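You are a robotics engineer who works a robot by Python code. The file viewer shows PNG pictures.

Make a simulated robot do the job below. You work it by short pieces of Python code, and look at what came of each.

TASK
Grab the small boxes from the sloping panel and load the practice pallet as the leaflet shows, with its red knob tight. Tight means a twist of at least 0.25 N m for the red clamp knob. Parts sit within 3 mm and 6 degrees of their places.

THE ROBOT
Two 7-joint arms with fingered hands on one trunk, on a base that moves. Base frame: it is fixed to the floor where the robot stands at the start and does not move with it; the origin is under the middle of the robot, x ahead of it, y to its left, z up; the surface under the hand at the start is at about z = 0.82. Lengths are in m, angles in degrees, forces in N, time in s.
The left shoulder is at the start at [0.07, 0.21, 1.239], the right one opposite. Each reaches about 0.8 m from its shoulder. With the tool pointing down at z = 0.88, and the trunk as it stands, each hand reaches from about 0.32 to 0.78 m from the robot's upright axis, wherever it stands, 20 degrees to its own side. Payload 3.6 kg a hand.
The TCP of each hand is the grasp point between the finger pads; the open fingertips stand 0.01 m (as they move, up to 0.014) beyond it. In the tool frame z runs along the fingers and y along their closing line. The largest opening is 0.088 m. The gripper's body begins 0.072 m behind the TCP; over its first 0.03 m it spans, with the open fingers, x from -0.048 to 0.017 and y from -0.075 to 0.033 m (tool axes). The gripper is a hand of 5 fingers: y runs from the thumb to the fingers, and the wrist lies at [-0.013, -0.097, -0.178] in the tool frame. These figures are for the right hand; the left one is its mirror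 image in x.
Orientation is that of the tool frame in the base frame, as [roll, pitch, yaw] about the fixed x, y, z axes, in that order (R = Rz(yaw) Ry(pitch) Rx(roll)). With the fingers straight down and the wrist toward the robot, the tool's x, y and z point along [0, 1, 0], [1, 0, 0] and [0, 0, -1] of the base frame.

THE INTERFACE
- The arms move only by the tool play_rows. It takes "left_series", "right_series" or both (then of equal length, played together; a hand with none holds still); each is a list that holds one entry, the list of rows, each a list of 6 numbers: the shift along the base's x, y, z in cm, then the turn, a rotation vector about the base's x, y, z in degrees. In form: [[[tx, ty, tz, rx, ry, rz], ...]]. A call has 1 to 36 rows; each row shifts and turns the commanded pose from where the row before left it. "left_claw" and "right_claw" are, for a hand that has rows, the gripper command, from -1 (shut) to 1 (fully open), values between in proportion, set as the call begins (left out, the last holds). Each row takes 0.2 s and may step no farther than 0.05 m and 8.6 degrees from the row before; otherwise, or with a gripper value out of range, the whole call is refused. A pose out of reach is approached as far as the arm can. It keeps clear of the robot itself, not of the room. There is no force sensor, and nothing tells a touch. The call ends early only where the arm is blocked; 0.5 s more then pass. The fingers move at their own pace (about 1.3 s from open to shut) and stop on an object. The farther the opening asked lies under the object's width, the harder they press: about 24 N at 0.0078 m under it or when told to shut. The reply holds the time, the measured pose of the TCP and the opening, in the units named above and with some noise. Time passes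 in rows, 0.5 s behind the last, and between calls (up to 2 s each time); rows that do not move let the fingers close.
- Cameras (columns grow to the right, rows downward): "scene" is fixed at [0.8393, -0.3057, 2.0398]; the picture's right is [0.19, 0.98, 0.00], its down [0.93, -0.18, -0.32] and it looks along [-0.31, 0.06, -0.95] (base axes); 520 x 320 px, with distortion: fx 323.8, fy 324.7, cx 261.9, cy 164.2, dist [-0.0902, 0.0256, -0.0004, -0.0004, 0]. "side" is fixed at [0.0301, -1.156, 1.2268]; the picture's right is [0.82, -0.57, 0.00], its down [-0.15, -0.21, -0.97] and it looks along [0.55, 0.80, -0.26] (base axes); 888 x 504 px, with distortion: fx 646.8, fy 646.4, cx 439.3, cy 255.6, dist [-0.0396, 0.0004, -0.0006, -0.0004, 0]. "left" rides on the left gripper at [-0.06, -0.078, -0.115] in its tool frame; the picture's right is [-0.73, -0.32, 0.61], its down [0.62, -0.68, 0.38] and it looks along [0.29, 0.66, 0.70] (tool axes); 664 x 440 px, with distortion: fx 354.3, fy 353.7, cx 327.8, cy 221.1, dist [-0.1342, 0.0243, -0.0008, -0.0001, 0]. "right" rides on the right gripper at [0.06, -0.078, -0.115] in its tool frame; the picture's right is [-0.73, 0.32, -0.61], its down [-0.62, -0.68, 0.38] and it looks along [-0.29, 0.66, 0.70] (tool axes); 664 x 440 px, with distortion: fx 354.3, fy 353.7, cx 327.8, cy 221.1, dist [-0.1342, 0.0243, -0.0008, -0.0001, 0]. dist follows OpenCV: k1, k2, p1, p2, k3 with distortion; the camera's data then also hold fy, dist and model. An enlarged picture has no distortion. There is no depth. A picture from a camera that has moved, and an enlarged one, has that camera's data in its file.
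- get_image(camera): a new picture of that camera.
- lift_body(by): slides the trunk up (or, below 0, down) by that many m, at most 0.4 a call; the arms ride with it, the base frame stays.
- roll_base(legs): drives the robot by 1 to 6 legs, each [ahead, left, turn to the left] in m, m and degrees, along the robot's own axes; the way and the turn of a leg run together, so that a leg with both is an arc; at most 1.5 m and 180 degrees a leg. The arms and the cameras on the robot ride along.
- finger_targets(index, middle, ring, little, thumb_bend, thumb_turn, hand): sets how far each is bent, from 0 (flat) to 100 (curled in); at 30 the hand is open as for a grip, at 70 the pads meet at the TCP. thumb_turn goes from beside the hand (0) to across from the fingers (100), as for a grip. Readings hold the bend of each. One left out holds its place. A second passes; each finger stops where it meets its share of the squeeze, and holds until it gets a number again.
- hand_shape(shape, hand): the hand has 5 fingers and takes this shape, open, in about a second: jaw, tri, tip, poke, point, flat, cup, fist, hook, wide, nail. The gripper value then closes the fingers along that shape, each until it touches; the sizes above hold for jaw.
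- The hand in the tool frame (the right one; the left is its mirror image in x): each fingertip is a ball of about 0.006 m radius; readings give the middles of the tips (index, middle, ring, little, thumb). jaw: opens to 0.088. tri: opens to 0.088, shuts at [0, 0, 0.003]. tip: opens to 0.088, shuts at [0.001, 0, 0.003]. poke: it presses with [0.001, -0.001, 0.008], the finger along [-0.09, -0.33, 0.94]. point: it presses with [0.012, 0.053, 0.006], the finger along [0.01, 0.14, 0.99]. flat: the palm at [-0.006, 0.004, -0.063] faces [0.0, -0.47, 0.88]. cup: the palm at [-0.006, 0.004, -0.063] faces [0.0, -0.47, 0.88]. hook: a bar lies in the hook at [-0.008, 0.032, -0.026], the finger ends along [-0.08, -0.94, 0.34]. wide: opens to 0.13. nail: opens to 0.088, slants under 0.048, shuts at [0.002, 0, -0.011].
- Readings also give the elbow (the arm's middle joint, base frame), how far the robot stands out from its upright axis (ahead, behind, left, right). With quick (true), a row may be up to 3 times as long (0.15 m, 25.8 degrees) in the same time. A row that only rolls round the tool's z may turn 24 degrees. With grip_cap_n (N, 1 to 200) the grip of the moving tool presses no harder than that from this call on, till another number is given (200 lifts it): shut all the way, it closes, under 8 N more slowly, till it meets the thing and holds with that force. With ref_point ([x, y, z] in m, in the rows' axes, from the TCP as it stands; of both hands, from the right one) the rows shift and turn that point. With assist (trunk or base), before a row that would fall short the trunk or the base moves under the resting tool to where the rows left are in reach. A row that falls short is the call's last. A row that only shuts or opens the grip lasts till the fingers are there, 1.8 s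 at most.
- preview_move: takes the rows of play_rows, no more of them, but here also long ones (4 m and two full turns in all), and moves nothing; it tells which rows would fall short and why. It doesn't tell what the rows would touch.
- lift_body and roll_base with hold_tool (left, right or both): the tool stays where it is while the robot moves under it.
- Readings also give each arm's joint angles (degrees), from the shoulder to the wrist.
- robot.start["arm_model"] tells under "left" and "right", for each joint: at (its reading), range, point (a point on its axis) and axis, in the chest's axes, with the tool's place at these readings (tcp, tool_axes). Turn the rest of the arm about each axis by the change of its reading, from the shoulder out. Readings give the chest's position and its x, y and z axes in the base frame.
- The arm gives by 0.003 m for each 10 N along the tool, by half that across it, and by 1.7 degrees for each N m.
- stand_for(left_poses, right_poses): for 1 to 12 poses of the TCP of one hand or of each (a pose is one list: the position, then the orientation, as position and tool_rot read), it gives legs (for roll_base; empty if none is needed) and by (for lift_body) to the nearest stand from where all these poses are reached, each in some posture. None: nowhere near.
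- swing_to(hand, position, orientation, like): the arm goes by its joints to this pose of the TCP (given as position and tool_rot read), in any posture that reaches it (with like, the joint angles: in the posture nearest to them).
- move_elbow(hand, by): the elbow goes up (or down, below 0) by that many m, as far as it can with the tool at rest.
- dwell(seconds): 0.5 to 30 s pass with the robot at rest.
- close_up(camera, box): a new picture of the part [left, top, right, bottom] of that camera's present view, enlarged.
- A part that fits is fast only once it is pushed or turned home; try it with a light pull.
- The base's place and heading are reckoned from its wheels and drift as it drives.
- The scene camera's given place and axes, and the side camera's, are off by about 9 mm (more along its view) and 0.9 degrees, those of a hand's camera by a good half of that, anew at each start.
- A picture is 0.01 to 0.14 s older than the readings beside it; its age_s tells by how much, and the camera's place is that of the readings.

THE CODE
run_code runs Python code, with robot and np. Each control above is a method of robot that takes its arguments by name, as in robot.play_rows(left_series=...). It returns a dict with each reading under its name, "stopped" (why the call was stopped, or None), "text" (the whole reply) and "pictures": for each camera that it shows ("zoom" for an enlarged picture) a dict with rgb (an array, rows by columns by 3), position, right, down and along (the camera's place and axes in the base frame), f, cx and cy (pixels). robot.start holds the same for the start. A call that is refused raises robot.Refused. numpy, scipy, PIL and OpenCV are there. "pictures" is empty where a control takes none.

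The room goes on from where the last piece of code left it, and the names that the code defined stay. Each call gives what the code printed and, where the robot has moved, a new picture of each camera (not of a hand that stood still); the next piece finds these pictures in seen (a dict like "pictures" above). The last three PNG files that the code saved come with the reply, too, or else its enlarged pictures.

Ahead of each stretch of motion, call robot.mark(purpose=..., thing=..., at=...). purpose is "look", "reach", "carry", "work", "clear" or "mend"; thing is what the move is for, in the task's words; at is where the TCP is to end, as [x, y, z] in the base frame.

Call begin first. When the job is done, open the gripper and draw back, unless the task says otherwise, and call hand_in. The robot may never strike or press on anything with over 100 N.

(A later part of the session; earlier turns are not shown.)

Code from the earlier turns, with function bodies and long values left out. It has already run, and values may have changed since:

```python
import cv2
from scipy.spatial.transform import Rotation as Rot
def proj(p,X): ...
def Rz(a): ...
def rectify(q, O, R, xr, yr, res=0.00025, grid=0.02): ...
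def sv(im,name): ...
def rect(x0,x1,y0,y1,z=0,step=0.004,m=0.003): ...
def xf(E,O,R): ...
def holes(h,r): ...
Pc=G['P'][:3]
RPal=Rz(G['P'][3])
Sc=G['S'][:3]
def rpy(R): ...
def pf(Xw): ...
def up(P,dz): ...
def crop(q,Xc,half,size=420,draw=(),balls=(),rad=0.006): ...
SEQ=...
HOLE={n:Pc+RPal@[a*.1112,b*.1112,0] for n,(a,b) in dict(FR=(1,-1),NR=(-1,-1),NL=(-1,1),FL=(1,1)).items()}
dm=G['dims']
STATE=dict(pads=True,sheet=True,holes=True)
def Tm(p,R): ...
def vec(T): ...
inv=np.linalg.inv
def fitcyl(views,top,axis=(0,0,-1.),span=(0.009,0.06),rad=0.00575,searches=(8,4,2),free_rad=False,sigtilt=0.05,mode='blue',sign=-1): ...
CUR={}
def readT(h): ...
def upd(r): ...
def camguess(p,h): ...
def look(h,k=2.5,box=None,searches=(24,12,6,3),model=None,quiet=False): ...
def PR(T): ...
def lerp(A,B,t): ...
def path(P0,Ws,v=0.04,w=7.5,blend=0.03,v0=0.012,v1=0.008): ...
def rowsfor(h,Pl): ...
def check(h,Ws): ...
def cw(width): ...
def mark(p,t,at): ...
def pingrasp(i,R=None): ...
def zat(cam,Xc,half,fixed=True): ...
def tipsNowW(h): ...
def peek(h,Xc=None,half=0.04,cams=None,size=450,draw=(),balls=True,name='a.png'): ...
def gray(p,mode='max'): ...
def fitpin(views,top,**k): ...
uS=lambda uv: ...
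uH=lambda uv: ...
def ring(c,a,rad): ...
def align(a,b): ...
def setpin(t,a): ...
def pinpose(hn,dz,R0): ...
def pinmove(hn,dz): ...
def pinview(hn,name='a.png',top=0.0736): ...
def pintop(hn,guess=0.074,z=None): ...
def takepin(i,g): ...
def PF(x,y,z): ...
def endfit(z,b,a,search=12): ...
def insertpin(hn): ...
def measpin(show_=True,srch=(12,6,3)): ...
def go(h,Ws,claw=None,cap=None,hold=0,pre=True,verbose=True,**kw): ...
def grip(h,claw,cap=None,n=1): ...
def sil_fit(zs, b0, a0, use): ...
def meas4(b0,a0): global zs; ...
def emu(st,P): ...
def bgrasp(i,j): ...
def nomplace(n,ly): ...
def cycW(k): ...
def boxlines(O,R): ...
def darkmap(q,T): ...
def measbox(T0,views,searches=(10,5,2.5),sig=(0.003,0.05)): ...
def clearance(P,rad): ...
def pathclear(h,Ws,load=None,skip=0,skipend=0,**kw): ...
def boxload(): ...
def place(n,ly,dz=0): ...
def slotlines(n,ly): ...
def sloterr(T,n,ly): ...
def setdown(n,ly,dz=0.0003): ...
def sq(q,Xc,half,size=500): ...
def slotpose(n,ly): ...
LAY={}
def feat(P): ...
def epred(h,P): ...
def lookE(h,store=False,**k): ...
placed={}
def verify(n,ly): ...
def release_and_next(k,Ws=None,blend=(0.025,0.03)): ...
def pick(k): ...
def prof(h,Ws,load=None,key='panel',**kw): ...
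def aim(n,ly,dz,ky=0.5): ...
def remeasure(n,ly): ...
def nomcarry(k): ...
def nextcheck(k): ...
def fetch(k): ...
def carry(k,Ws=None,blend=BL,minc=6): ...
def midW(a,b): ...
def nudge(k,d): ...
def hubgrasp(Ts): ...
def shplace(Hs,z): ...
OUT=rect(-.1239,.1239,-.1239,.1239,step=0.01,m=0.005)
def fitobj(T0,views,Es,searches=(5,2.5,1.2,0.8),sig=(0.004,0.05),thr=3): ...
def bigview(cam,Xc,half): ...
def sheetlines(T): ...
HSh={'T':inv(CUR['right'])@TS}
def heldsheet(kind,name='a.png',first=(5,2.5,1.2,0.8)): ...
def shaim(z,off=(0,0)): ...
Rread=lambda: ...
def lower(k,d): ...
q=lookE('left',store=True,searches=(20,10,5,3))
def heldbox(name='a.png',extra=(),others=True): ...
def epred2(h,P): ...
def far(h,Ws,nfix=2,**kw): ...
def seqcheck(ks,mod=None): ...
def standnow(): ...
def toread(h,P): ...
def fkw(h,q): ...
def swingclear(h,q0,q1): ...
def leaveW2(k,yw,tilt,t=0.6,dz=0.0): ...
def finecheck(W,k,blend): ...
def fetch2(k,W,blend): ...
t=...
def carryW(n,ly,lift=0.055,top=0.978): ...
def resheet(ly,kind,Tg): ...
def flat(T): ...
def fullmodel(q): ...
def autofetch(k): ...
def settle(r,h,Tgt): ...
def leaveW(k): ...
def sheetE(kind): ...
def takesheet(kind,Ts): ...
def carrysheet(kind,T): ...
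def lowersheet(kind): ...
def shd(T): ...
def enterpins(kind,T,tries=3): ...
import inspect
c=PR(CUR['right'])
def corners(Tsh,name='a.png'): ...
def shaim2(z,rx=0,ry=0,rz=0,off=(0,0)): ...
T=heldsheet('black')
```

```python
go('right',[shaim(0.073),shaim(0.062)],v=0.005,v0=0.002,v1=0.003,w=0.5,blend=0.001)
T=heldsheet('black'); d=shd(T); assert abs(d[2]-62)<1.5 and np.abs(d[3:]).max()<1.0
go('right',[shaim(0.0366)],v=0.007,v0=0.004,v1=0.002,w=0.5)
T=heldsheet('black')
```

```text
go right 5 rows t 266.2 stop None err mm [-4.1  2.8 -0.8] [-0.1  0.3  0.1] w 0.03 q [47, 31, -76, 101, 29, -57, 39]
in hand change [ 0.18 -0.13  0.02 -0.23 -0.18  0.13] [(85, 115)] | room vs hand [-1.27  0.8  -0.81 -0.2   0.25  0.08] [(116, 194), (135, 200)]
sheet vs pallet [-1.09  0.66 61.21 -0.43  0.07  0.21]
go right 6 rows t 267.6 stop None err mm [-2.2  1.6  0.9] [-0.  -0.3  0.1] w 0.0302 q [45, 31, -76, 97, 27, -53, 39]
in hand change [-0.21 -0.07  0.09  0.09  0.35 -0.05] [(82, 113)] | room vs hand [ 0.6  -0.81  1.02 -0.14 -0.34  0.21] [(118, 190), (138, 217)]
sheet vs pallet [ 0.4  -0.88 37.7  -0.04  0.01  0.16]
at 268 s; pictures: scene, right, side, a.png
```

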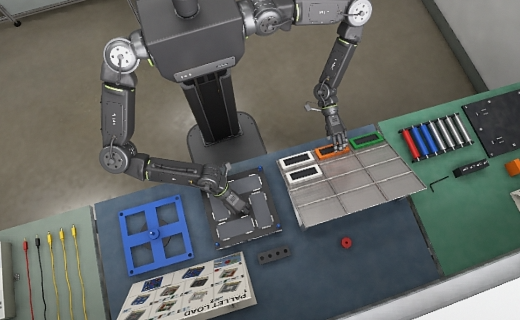

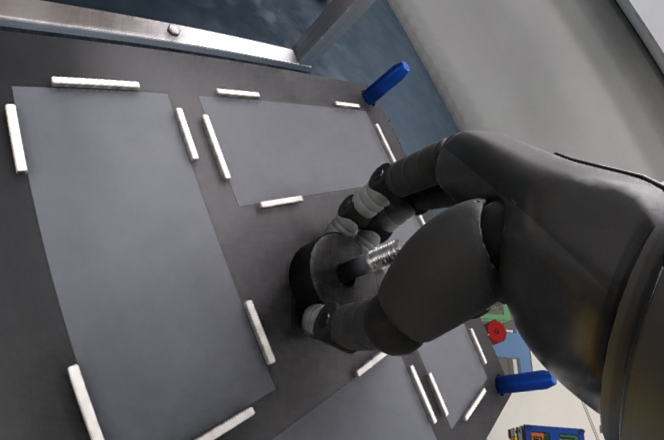

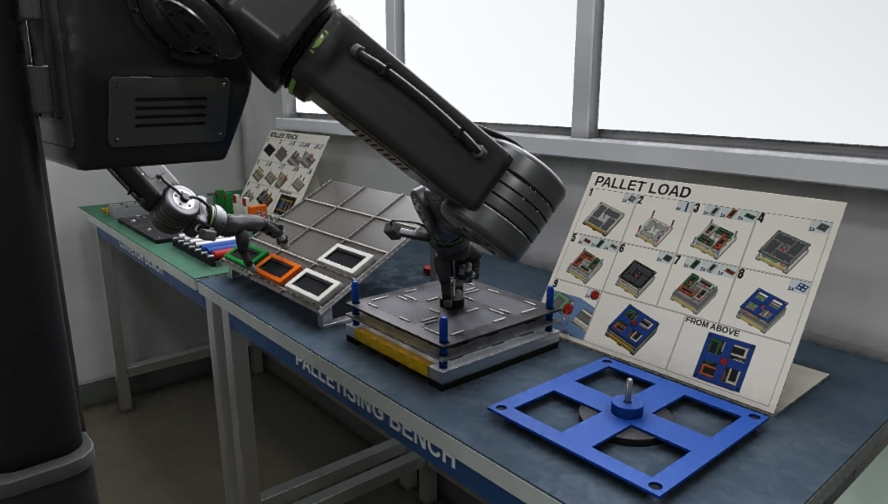

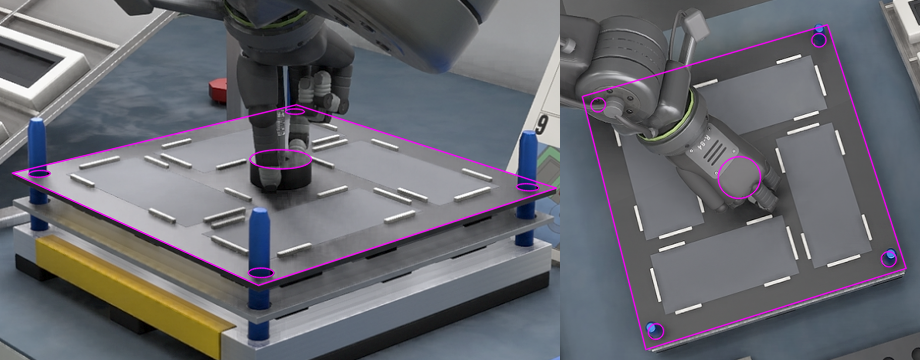

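```python
Tblack=T.copy()
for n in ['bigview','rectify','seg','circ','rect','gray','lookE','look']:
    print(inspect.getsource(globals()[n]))
print(OUT.shape, OUT[:3], Sc)
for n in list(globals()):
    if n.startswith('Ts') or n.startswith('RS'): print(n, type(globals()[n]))
```

```text
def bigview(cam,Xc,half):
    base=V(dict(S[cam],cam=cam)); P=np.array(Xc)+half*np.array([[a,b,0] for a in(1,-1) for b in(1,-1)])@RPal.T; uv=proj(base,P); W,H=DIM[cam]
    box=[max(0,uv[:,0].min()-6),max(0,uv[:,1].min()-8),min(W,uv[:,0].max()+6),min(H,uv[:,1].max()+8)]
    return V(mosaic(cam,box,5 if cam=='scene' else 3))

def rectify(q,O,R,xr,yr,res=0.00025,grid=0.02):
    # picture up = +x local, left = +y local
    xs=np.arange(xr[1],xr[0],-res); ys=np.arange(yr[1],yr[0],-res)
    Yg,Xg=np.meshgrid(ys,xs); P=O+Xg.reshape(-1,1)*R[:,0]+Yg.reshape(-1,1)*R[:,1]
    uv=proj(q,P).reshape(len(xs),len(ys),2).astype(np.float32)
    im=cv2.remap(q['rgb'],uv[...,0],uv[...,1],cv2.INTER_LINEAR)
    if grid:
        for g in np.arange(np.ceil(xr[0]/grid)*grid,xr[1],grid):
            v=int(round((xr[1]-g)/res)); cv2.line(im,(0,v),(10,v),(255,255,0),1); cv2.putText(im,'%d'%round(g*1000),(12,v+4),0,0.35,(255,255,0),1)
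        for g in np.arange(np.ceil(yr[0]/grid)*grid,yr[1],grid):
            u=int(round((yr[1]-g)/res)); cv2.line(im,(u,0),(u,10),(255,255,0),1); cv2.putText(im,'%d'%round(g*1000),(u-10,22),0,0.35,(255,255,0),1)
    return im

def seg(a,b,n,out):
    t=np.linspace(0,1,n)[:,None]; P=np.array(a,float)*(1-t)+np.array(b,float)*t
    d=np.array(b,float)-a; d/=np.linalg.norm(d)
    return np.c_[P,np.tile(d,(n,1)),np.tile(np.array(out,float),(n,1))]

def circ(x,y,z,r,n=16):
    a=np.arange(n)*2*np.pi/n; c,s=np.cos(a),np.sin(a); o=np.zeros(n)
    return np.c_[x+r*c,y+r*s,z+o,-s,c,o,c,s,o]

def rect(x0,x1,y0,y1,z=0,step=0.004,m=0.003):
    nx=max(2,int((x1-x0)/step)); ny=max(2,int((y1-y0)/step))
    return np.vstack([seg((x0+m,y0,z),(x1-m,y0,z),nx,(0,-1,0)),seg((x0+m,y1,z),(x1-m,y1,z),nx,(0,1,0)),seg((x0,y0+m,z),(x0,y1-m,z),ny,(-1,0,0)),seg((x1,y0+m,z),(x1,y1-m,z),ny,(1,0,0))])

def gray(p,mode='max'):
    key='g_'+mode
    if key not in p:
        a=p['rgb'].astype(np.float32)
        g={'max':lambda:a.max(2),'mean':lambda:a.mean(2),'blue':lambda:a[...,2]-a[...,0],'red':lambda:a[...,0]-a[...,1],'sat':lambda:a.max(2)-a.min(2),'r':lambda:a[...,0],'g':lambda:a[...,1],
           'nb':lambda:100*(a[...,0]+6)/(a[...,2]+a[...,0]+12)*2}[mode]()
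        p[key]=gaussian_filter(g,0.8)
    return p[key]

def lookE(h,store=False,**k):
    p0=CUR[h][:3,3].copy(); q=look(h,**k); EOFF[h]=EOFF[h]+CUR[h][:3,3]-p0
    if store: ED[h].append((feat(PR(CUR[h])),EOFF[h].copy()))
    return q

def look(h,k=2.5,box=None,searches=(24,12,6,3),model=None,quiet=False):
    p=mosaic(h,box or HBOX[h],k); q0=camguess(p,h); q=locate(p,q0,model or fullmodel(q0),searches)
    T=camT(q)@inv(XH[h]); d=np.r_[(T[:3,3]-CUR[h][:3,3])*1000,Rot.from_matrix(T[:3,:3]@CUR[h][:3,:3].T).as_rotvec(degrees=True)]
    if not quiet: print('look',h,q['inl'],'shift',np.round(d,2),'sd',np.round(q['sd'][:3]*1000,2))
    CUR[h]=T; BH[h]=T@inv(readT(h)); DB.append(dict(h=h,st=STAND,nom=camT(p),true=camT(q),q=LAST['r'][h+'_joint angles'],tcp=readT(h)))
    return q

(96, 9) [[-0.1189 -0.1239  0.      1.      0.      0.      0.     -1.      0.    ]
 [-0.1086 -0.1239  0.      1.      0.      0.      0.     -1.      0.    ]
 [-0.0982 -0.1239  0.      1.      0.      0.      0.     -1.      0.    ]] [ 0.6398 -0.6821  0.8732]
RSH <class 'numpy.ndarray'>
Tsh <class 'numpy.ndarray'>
at 268 s; pictures: none, as the robot has not moved
```

```python
Bc=Sc-[0,0,0.036]
zb=[bigview('side',Bc,0.14),bigview('scene',Bc,0.14)]
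im=rectify(zb[1],Bc,RPal,(-0.15,0.15),(-0.15,0.15),res=0.0004)
im2=rectify(zb[0],Bc,RPal,(-0.15,0.15),(-0.15,0.15),res=0.0004)
sv(np.hstack([im,im2]),'a.png'); sv(crop(zb[0],Bc,0.18,1200)[300:900],'b.png')
```

```text
at 268 s; pictures: a.png, b.png
```

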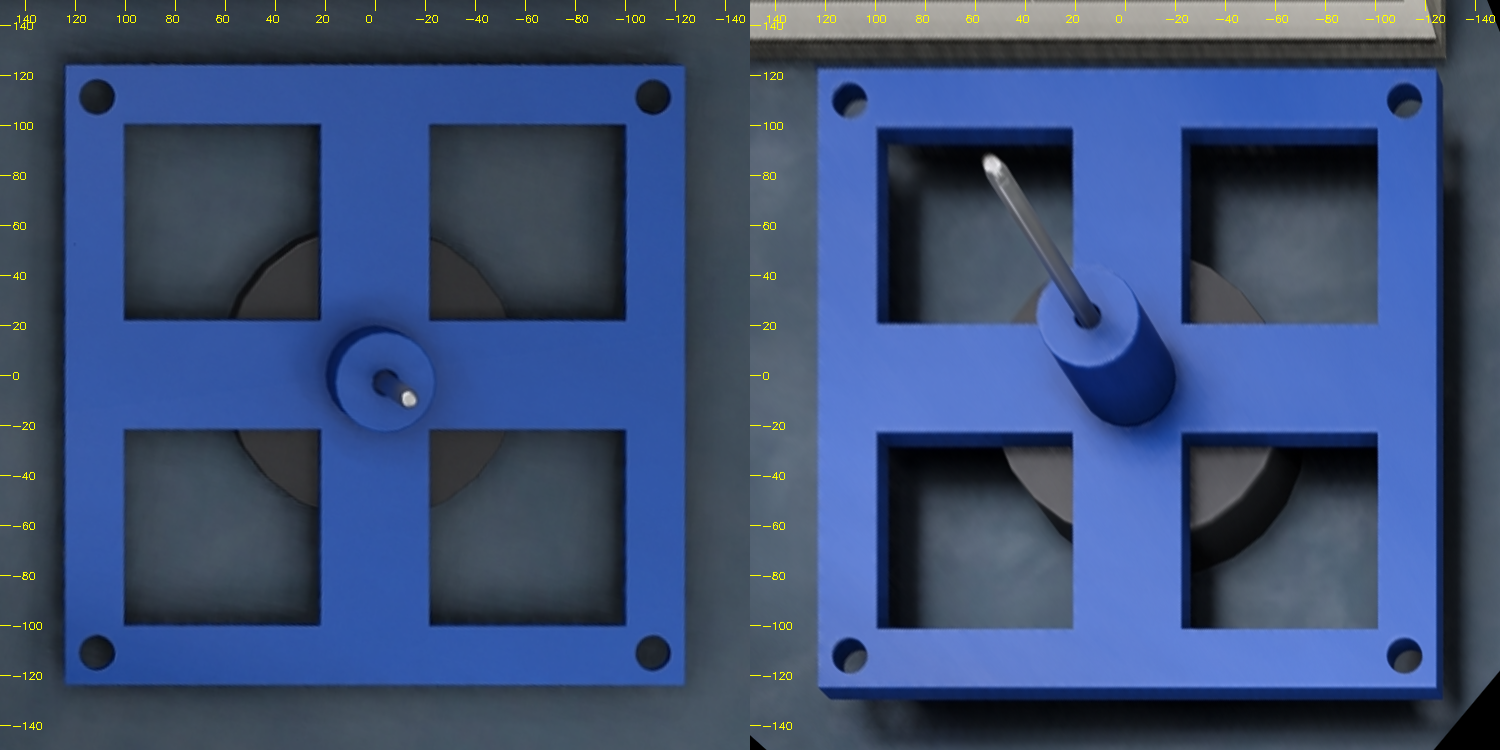

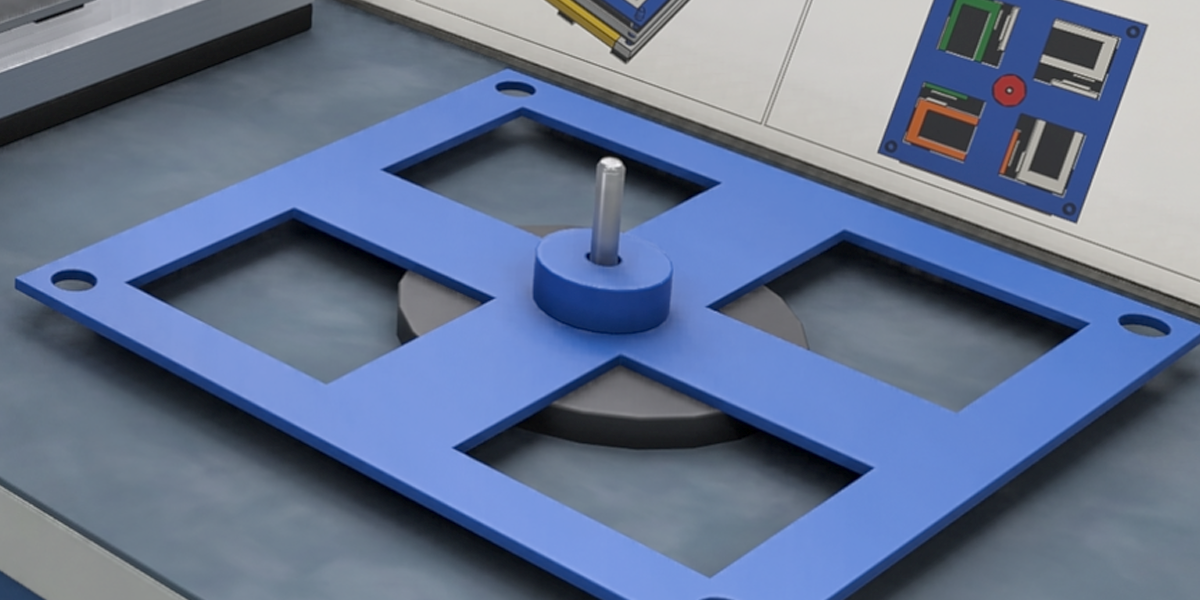

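```python
w0,w1=0.0218,0.1003
WIN=np.vstack([xf(rect(w0,w1,w0,w1,step=0.011,m=0.006),0,Rz(a)) for a in (0,90,180,270)])
BLUE=[(WIN,1,'max'),(OUT[::2],-1,'max'),(holes(dm[3],dm[6]),1,'max')]
Tb,ib=fitobj(Tm(Bc,RPal),zb,BLUE,searches=(3,1.5,0.8))
print(Tb[:3,3],rpy(Tb[:3,:3]),ib, vec(inv(Tm(Bc,RPal))@Tb))
sv(np.hstack([crop(zb[0],Bc,0.18,900,draw=sheetlines(Tb))[150:750],crop(zb[1],Bc,0.17,600,draw=sheetlines(Tb))]),'a.png')
g=hubgrasp(Tb); print(g[0], check('right',[up(PR(CUR['right']),0.965-CUR['right'][2,3]),(np.r_[g[0][:2],0.965],g[1]),up(g,0.025),g]))
```

```text
[ 0.6398 -0.6821  0.8365] [-0.0085 -0.0129  5.1481] [(221, 222), (222, 224)] [ 0.0567 -0.0108 -0.6931 -0.0085 -0.0129 -0.0223]
[ 0.6395 -0.6825  0.8477] every row is in reach
at 268 s; pictures: scene, side, a.png
```

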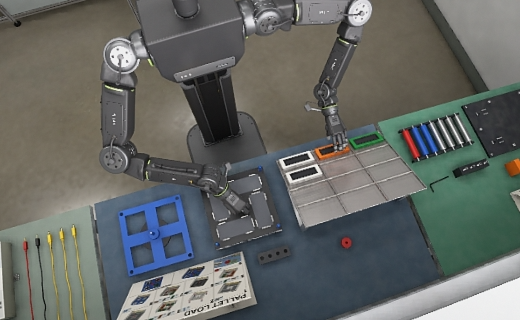

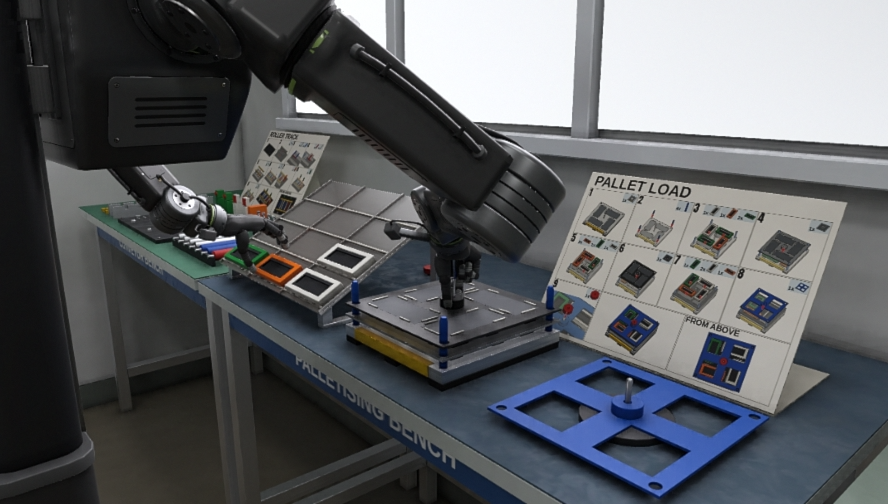

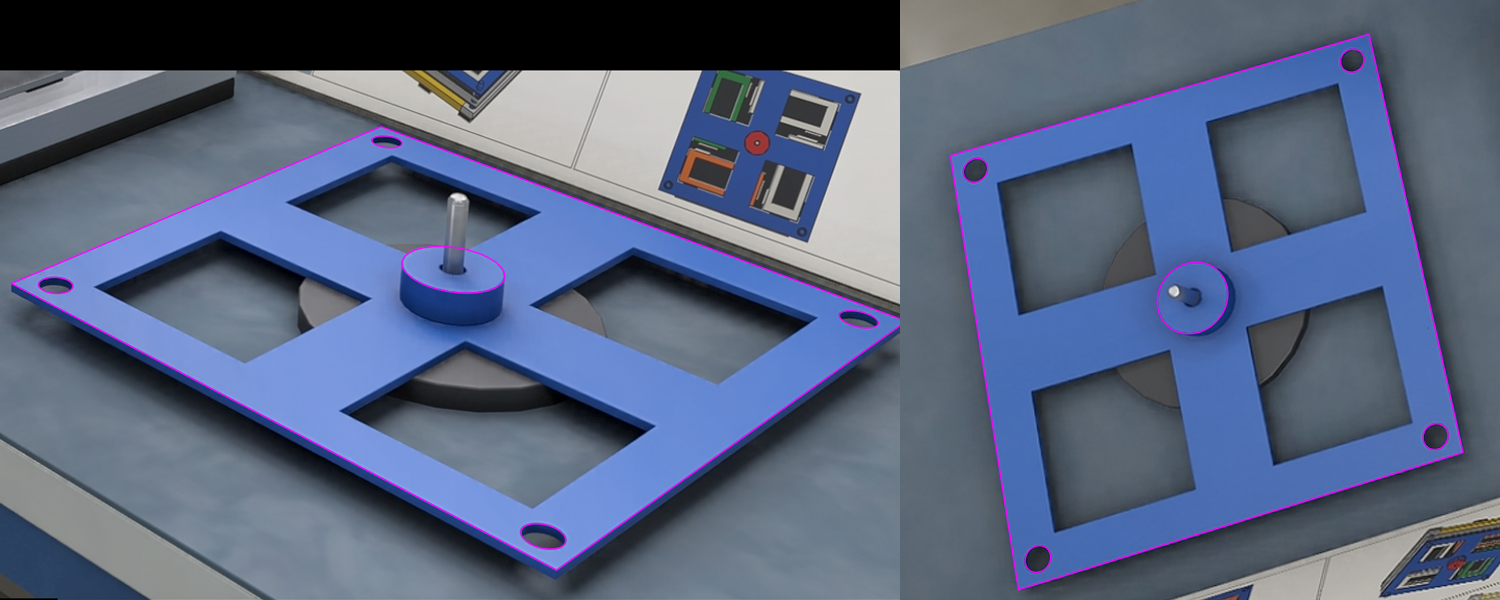

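```python
mark('clear','black sheet',np.r_[CUR['right'][:2,3],0.965])
grip('right',cw(0.054))
c=PR(CUR['right']); g=hubgrasp(Tb)
mark('reach','blue frame',up(g,0.025)[0])
far('right',[(np.r_[c[0][:2],0.972],c[1]),(np.r_[g[0][:2]+[0,0.01],0.965],g[1]),up(g,0.055),up(g,0.028)],nfix=3,v=0.04,v0=0.008,v1=0.006,blend=[0.022,0.04,0.01])
Tg=Tblack.copy(); Tg[2,3]=Pc[2]+0.0378
T2=resheet(2,'black',Tg); placed.clear(); print(LAY[2])
z=bigview('side',Pc,0.135); sv(crop(z,T2[:3,3],0.19,1100,draw=sheetlines(T2))[250:850],'a.png')
```

```text
grip right t 269.4 w 0.0528 tips [[7.6, 33.4, 3.2], [-6.9, 33.0, 2.7], [-20.5, -6.1, -47.0], [-31.2, -7.0, -53.7], [0.0, -33.7, 1.7]]
go right 17 rows t 273.9 stop None err mm [-3.4  2.6 -1.1] [ 0.1  0.4 -0.2] w 0.0528 q [38, 66, -71, 82, 101, -27, -41]
sheet [ 0.3945 -1.0917 37.7328  0.0047  0.0133  0.1848] [(165, 249), (163, 273)]
(array([ 0.61  , -0.3469,  0.8902]), array([[ 0.9956, -0.0933,  0.    ],
       [ 0.0933,  0.9956,  0.    ],
       [ 0.    ,  0.    ,  1.    ]]))
at 274 s; pictures: scene, right, side, a.png
```

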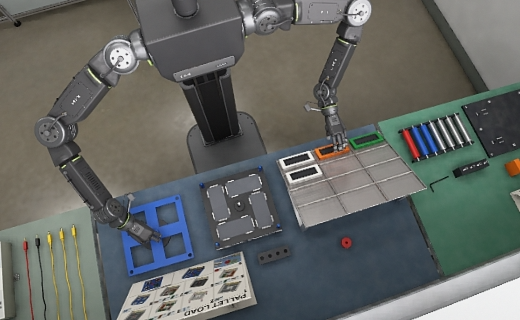

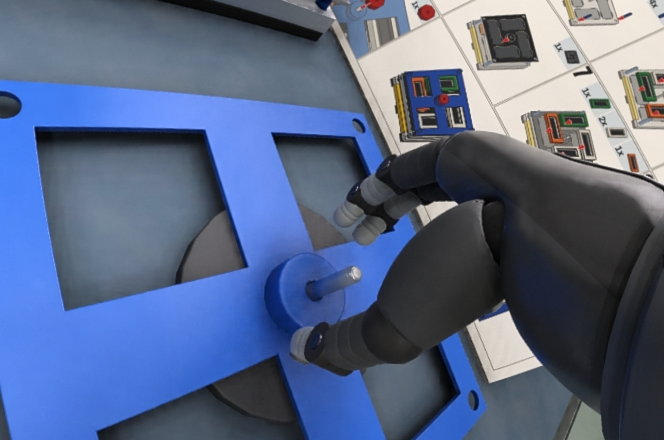

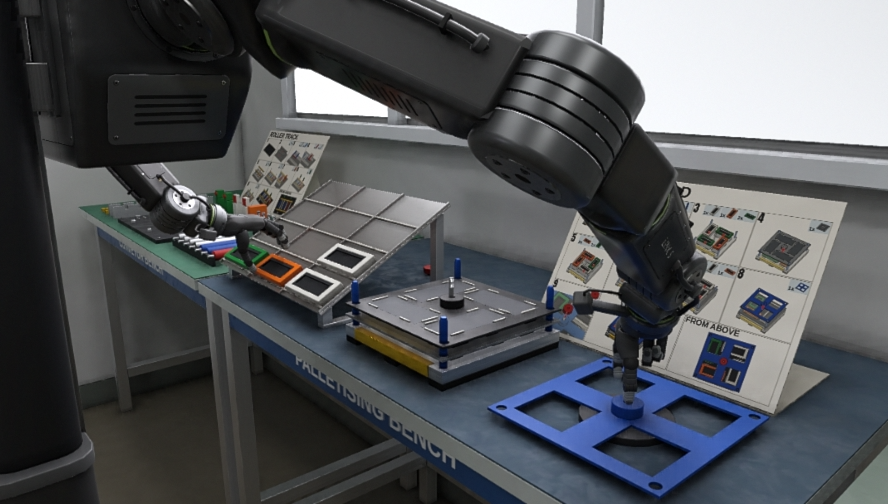

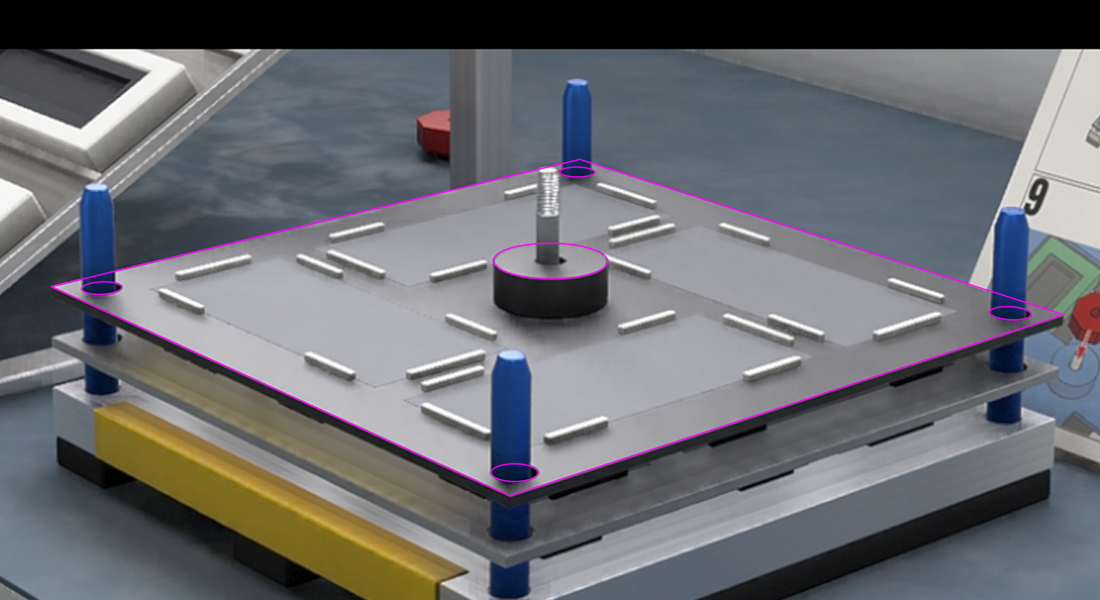

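```python
q=lookE('left',searches=(20,10,5,3)); assert q['inl'][0]>100,q['inl']
g=bgrasp(*SEQ[8][0]); print('to grasp',np.round((CUR['left'][:3,3]-g[0])*1000,1))
t=check('left',nomcarry(8)); print(t); assert 'every row' in t
mark('reach','orange box',g[0])
pick(8); d=carry(8)
```

```text
look left (72, 89) shift [1.34 3.34 1.47 0.03 0.14 0.25] sd [0.2  0.1  0.04]
Traceback (most recent call last):
  File "code124", line 1, in <module>
    q=lookE('left',searches=(20,10,5,3)); assert q['inl'][0]>100,q['inl']
                                                 ^^^^^^^^^^^^^^^
AssertionError: (72, 89)
at 274 s; pictures: 1566_zoom.png, 1567_zoom.png, 1568_zoom.png
```

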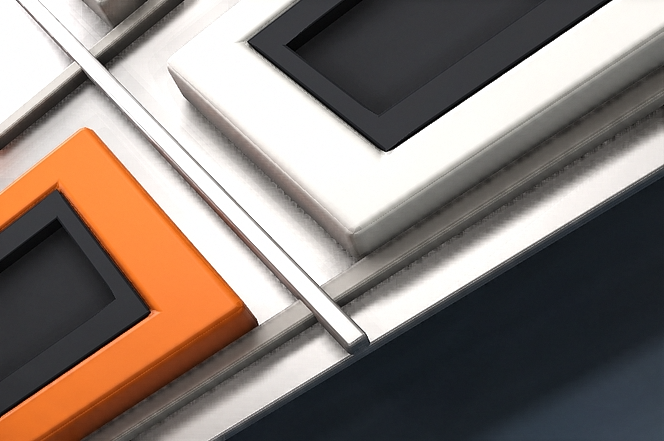

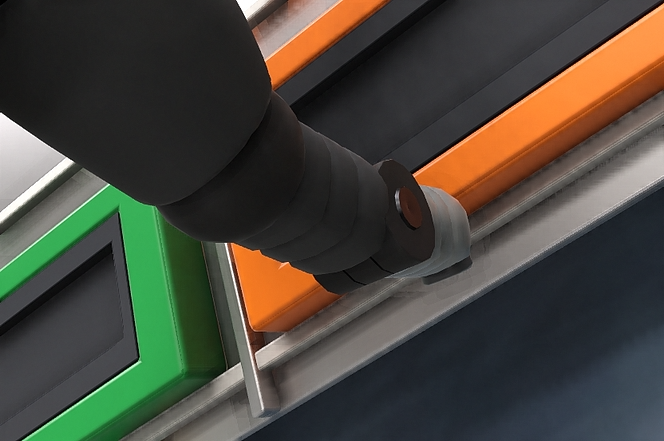

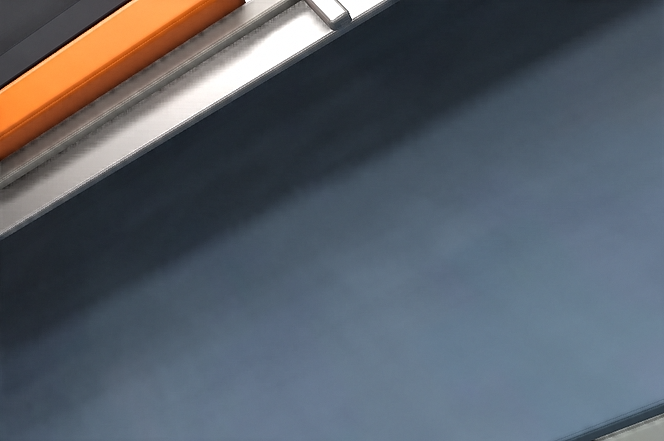

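```python
g=bgrasp(*SEQ[8][0]); print('to grasp',np.round((CUR['left'][:3,3]-g[0])*1000,1))
t=check('left',nomcarry(8)); print(t); assert 'every row' in t
mark('reach','orange box',g[0])
pick(8); d=carry(8)
```

```text
to grasp [-11.8   2.1  26.2]
every row is in reach
go left 4 rows t 275.0 stop None err mm [-1.1 -1.9 -0.2] [ 0.2 -0.   0.3] w 0.067 q [9, 78, -70, 106, -62, -41, 137]
grip left t 276.6 w 0.0492 tips [[-5.9, 32.1, 3.4], [9.7, 31.6, 3.3], [23.2, 33.0, 1.0], [35.4, 27.7, -10.3], [0.4, -31.7, 3.0]]
{'panel': 37, 'stud': 26, 'pins': 15, 'leaf': 212}
go left 16 rows t 281.3 stop None err mm [-4.  -0.2  0.2] [ 0.5 -0.4 -0.4] w 0.049 q [82, 13, -126, 109, 28, -72, 120]
look left (70, 87) shift [-1.55 -2.43 -0.19  0.34 -0.26 -0.19] sd [0.12 0.08 0.06]
in hand [-0.3  1.5 -0.3 -1.   0.9  0.5] [(46, 46), (42, 58), (34, 70)]
box vs slot (across, along, up | rx ry rz) [-0.58 -0.8   7.48 -0.65  0.64  0.26]
at 281 s; pictures: scene, left, side, a.png
```

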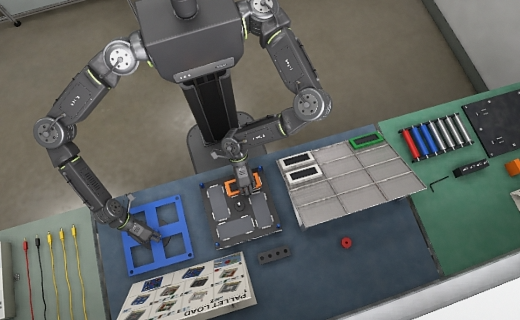

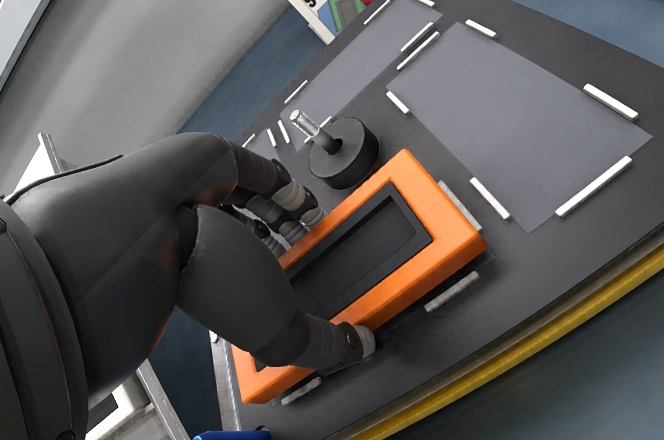

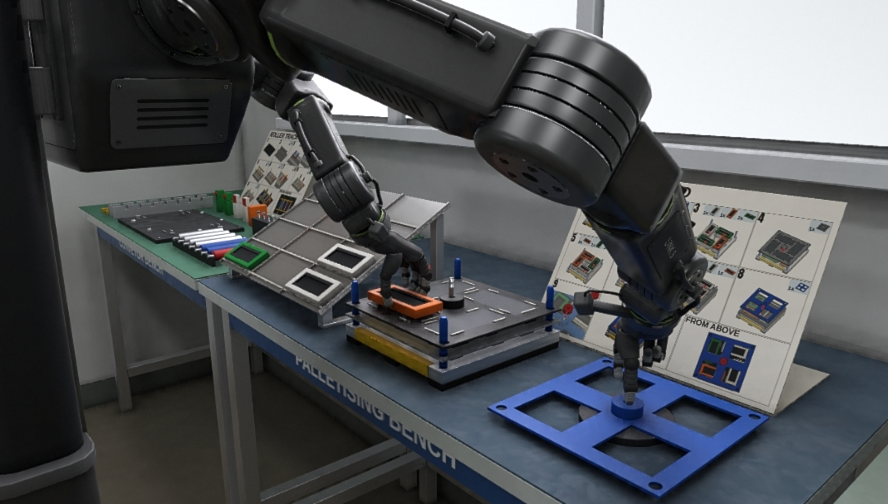

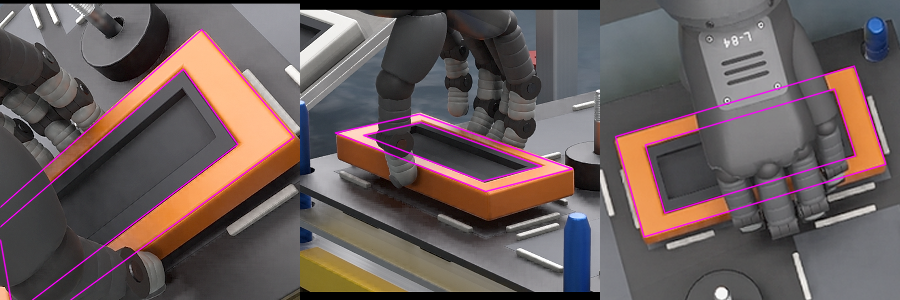

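```python
d,ok=lower(8,d)
```

```text
in hand [-0.   1.6 -0.8  0.   1.   0.7] [(45, 45), (45, 55), (36, 71)]
box vs slot (across, along, up | rx ry rz) [-0.25  0.49  3.49  0.85  0.57  0.56]
in hand [-0.2  1.6 -0.3 -0.3  1.4  0.7] [(47, 47), (37, 50), (34, 71)]
box vs slot (across, along, up | rx ry rz) [ 0.17  0.66  0.36 -0.07  0.77  0.01]
SEATED
at 283 s; pictures: scene, left, side, a.png
```

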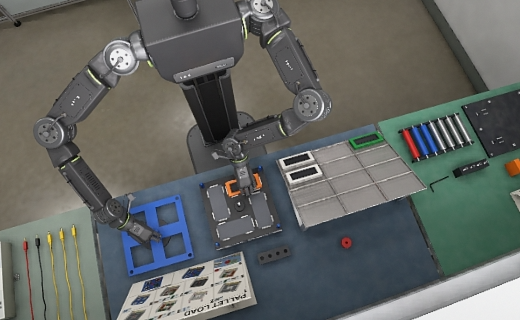

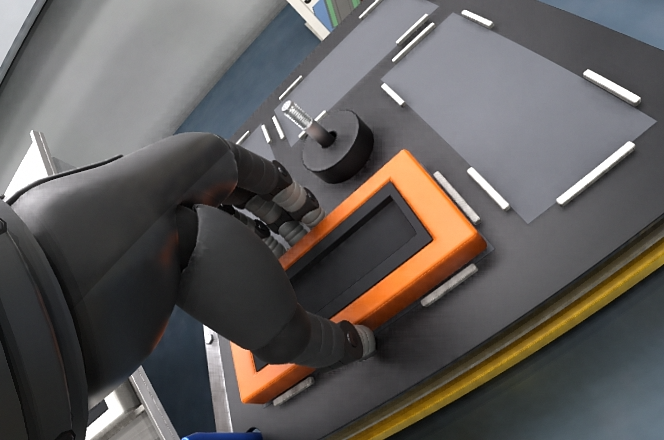

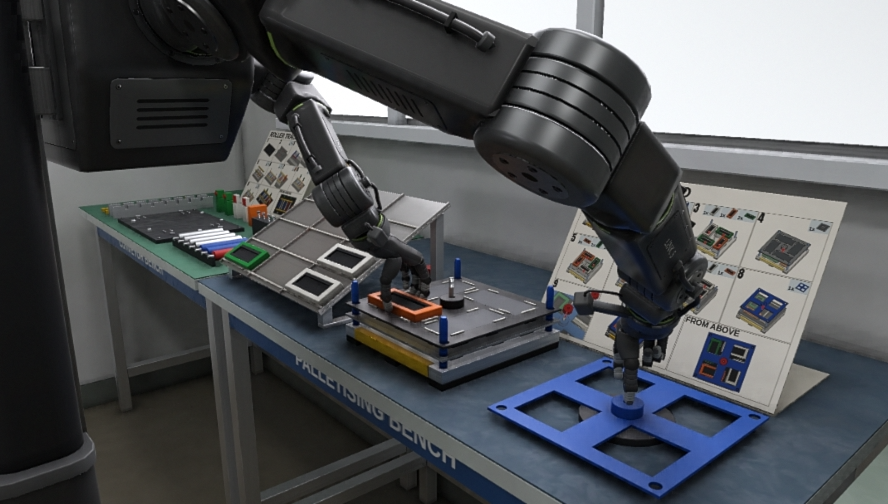

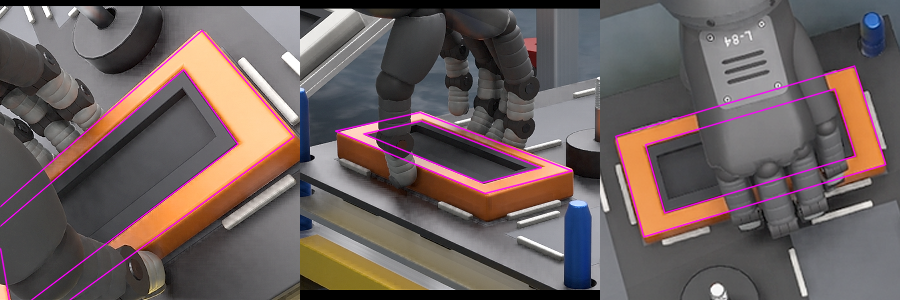

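```python
d=autofetch(9)
```

```text
grip left t 284.5 w 0.0674 tips [[-5.4, 38.6, 4.1], [8.7, 39.2, 2.9], [22.8, 38.1, 0.5], [35.4, 39.8, -11.6], [0.1, -40.1, 2.8]]
{'panel': 18, 'stud': 26, 'pins': 34, 'leaf': 214}
go left 11 rows t 287.2 stop None err mm [ 2.9 -0.6 -2.8] [-0.1  0.3 -0.4] w 0.0677 q [66, 63, -120, 122, -30, -63, 117]
placed A 2 [(100, 100), (49, 100)] box vs slot (across, along, up | rx ry rz) [ 1.17  0.7  -0.39 -0.28  0.69  0.17]
look left (73, 87) shift [ 1.05  1.55 -1.12 -0.13  0.18 -0.38] sd [0.1  0.1  0.09]
pre-grasp offset [  1.4529   0.5154 -26.4528]
go left 4 rows t 288.4 stop None err mm [-0.  -1.5  0.4] [-0.3 -0.3  0. ] w 0.0677 q [63, 59, -119, 117, -31, -63, 120]
grip left t 289.9 w 0.0481 tips [[-4.7, 31.9, 2.7], [8.3, 32.4, 3.0], [23.4, 31.0, -0.1], [36.2, 27.8, -9.9], [0.2, -30.9, 2.7]]
{'panel': 34, 'stud': 27, 'pins': 13, 'leaf': 150}
go left 20 rows t 294.5 stop None err mm [-5.8  0.4  1.4] [-0.1 -0.1  0.3] w 0.0504 q [92, -4, -142, 76, -1, 15, 93]
look left (31, 56) shift [-1.98 -0.05  1.36 -0.44  0.19 -0.05] sd [0.16 0.12 0.07]
in hand [-0.5  1.8 -0.9 -1.3 -0.6  0.3] [(48, 49), (64, 67), (60, 64)]
box vs slot (across, along, up | rx ry rz) [ 0.86 -0.22  8.44 -1.55 -1.05  0.22]
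at 294 s; pictures: scene, left, side, b.png, a.png
```

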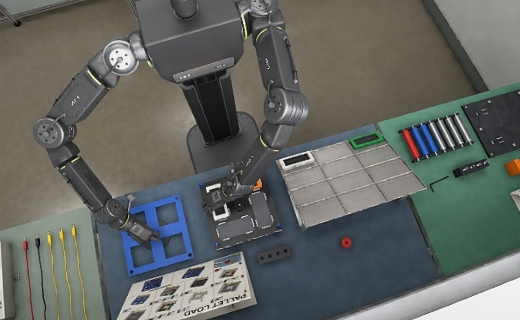

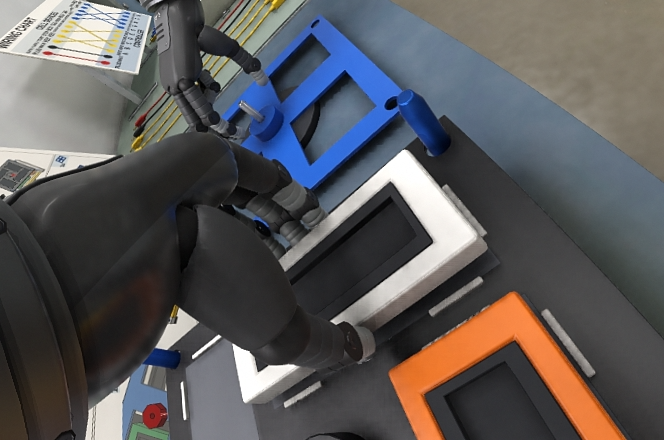

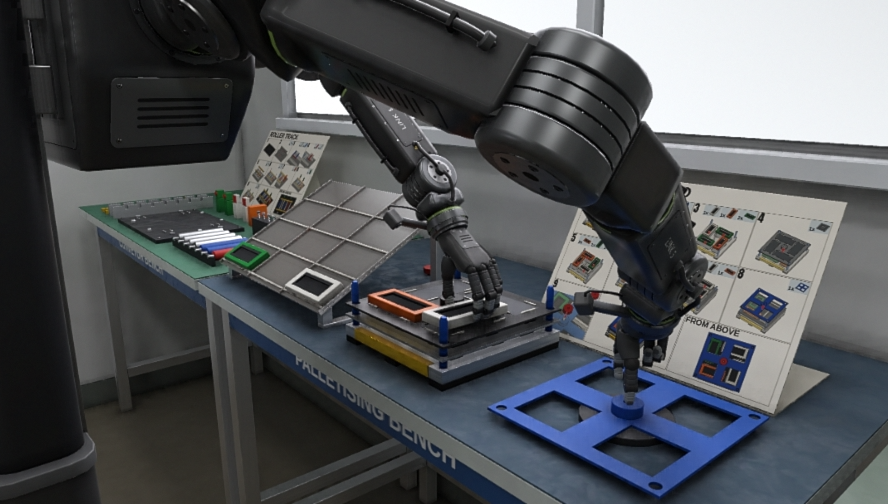

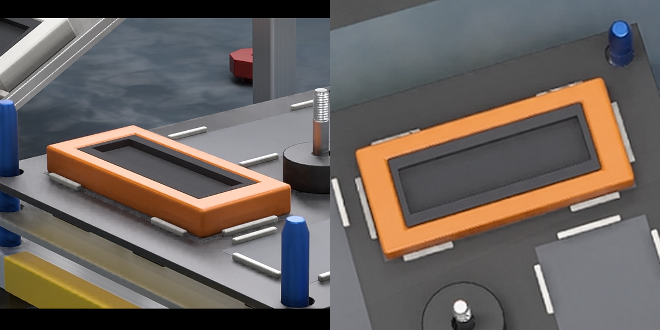

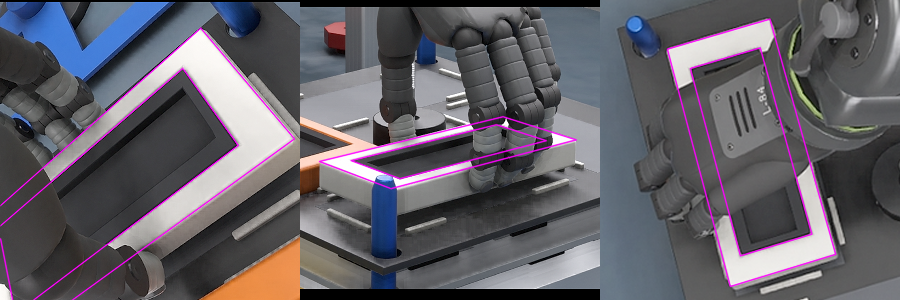

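```python
d,ok=lower(9,d)
```

```text
in hand [-0.2  1.9 -1.6 -1.1 -1.   1.2] [(24, 49), (51, 52), (54, 65)]
Traceback (most recent call last):
  File "code128", line 1, in <module>
    d,ok=lower(9,d)
         ~~~~~^^^^^
  File "code95", line 9, in lower
    go('left',[aim(n,ly,0.0040 if it==0 else 0.0034)],v=0.003,v0=0.003,v1=0.002,w=1,verbose=False); d=remeasure(n,ly)
                                                                                                      ~~~~~~~~~^^^^^^
  File "code75", line 7, in remeasure
    lookE('left',searches=(8,4,3),quiet=True); return sloterr(heldbox(),n,ly)
                                                              ~~~~~~~^^
  File "code97", line 8, in heldbox
    assert info[0][0]>25 and np.abs(vec(inv(T1)@T)[:3]).max()<2.5
           ^^^^^^^^^^^^^^^^^^^^^^^^^^^^^^^^^^^^^^^^^^^^^^^^^^^^^^
AssertionError
at 295 s; pictures: scene, left, side, a.png
```

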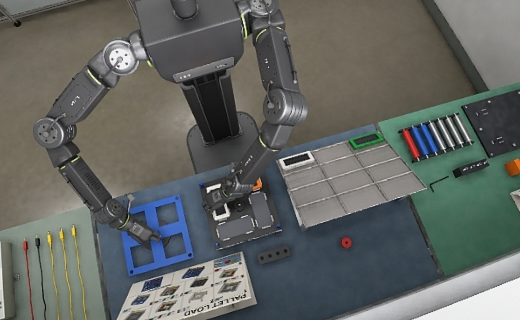

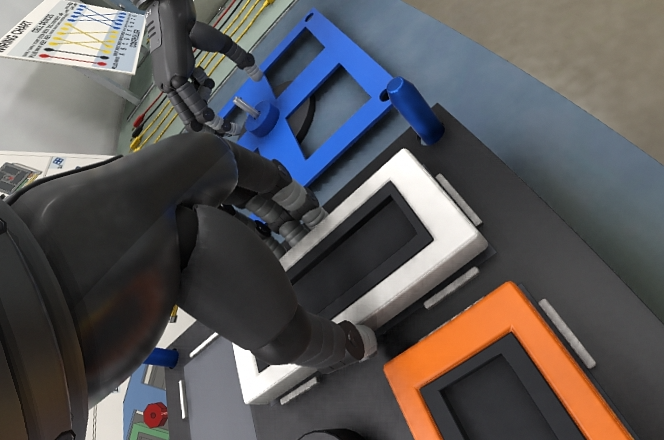

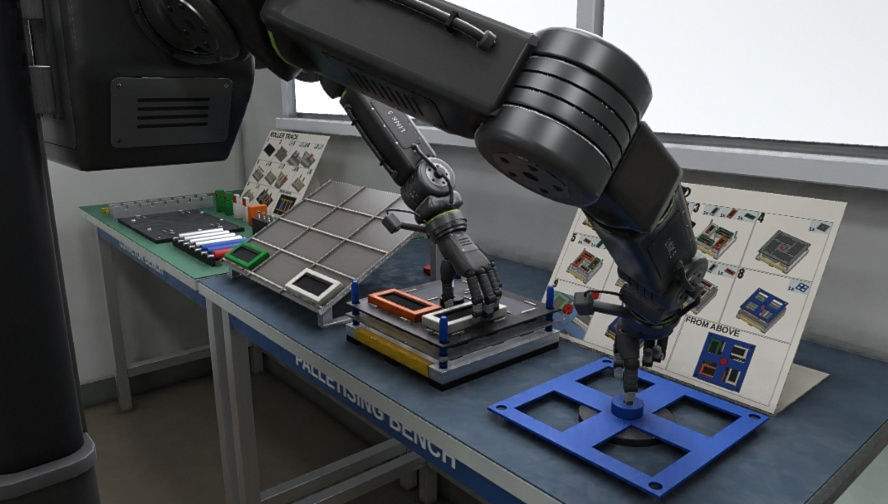

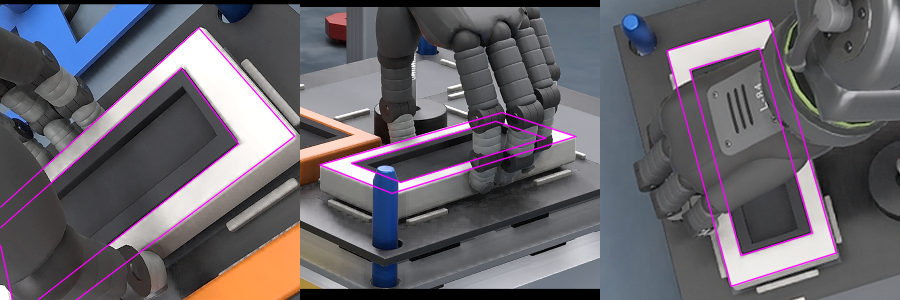

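```python
T0=Tm(*slotpose('A',2)); zs=[zat('side',T0[:3,3],0.07),zat('scene',T0[:3,3],0.07)]
TA,info=measbox(T0,zs,searches=(6,3,2.5)); print(info); sloterr(TA,'A',2)
EXB=[(xf(E,*PR(Tb)),sg,mode) for E,sg,mode in BLUE]
STATE['extra0']=list(STATE['extra']); STATE['extra']=STATE['extra0']+EXB
q=lookE('left',searches=(10,5,3))
im=q['rgb'].copy()
for E,sg,mode in fullmodel(q):
    ok_=((E[:,:3]-q['position'])@q['along'])>0.02
    for u in proj(q,E[ok_,:3]): 
        if abs(u).max()<5000: cv2.circle(im,(int(u[0]*16),int(u[1]*16)),32,(255,0,255),1,cv2.LINE_AA,4)
sv(im,'b.png')
sv(np.hstack([crop(z,TA[:3,3],0.08,600,draw=boxlines(*PR(TA))[:2]) for z in zs]),'a.png')
```

```text
[(100, 100), (13, 17)]
box vs slot (across, along, up | rx ry rz) [ 0.44  0.06 -0.06 -0.34  0.94  0.01]
look left (125, 147) shift [ 0.45  0.22  0.19  0.03 -0.53  0.4 ] sd [0.1  0.06 0.09]
at 295 s; pictures: b.png, a.png
```

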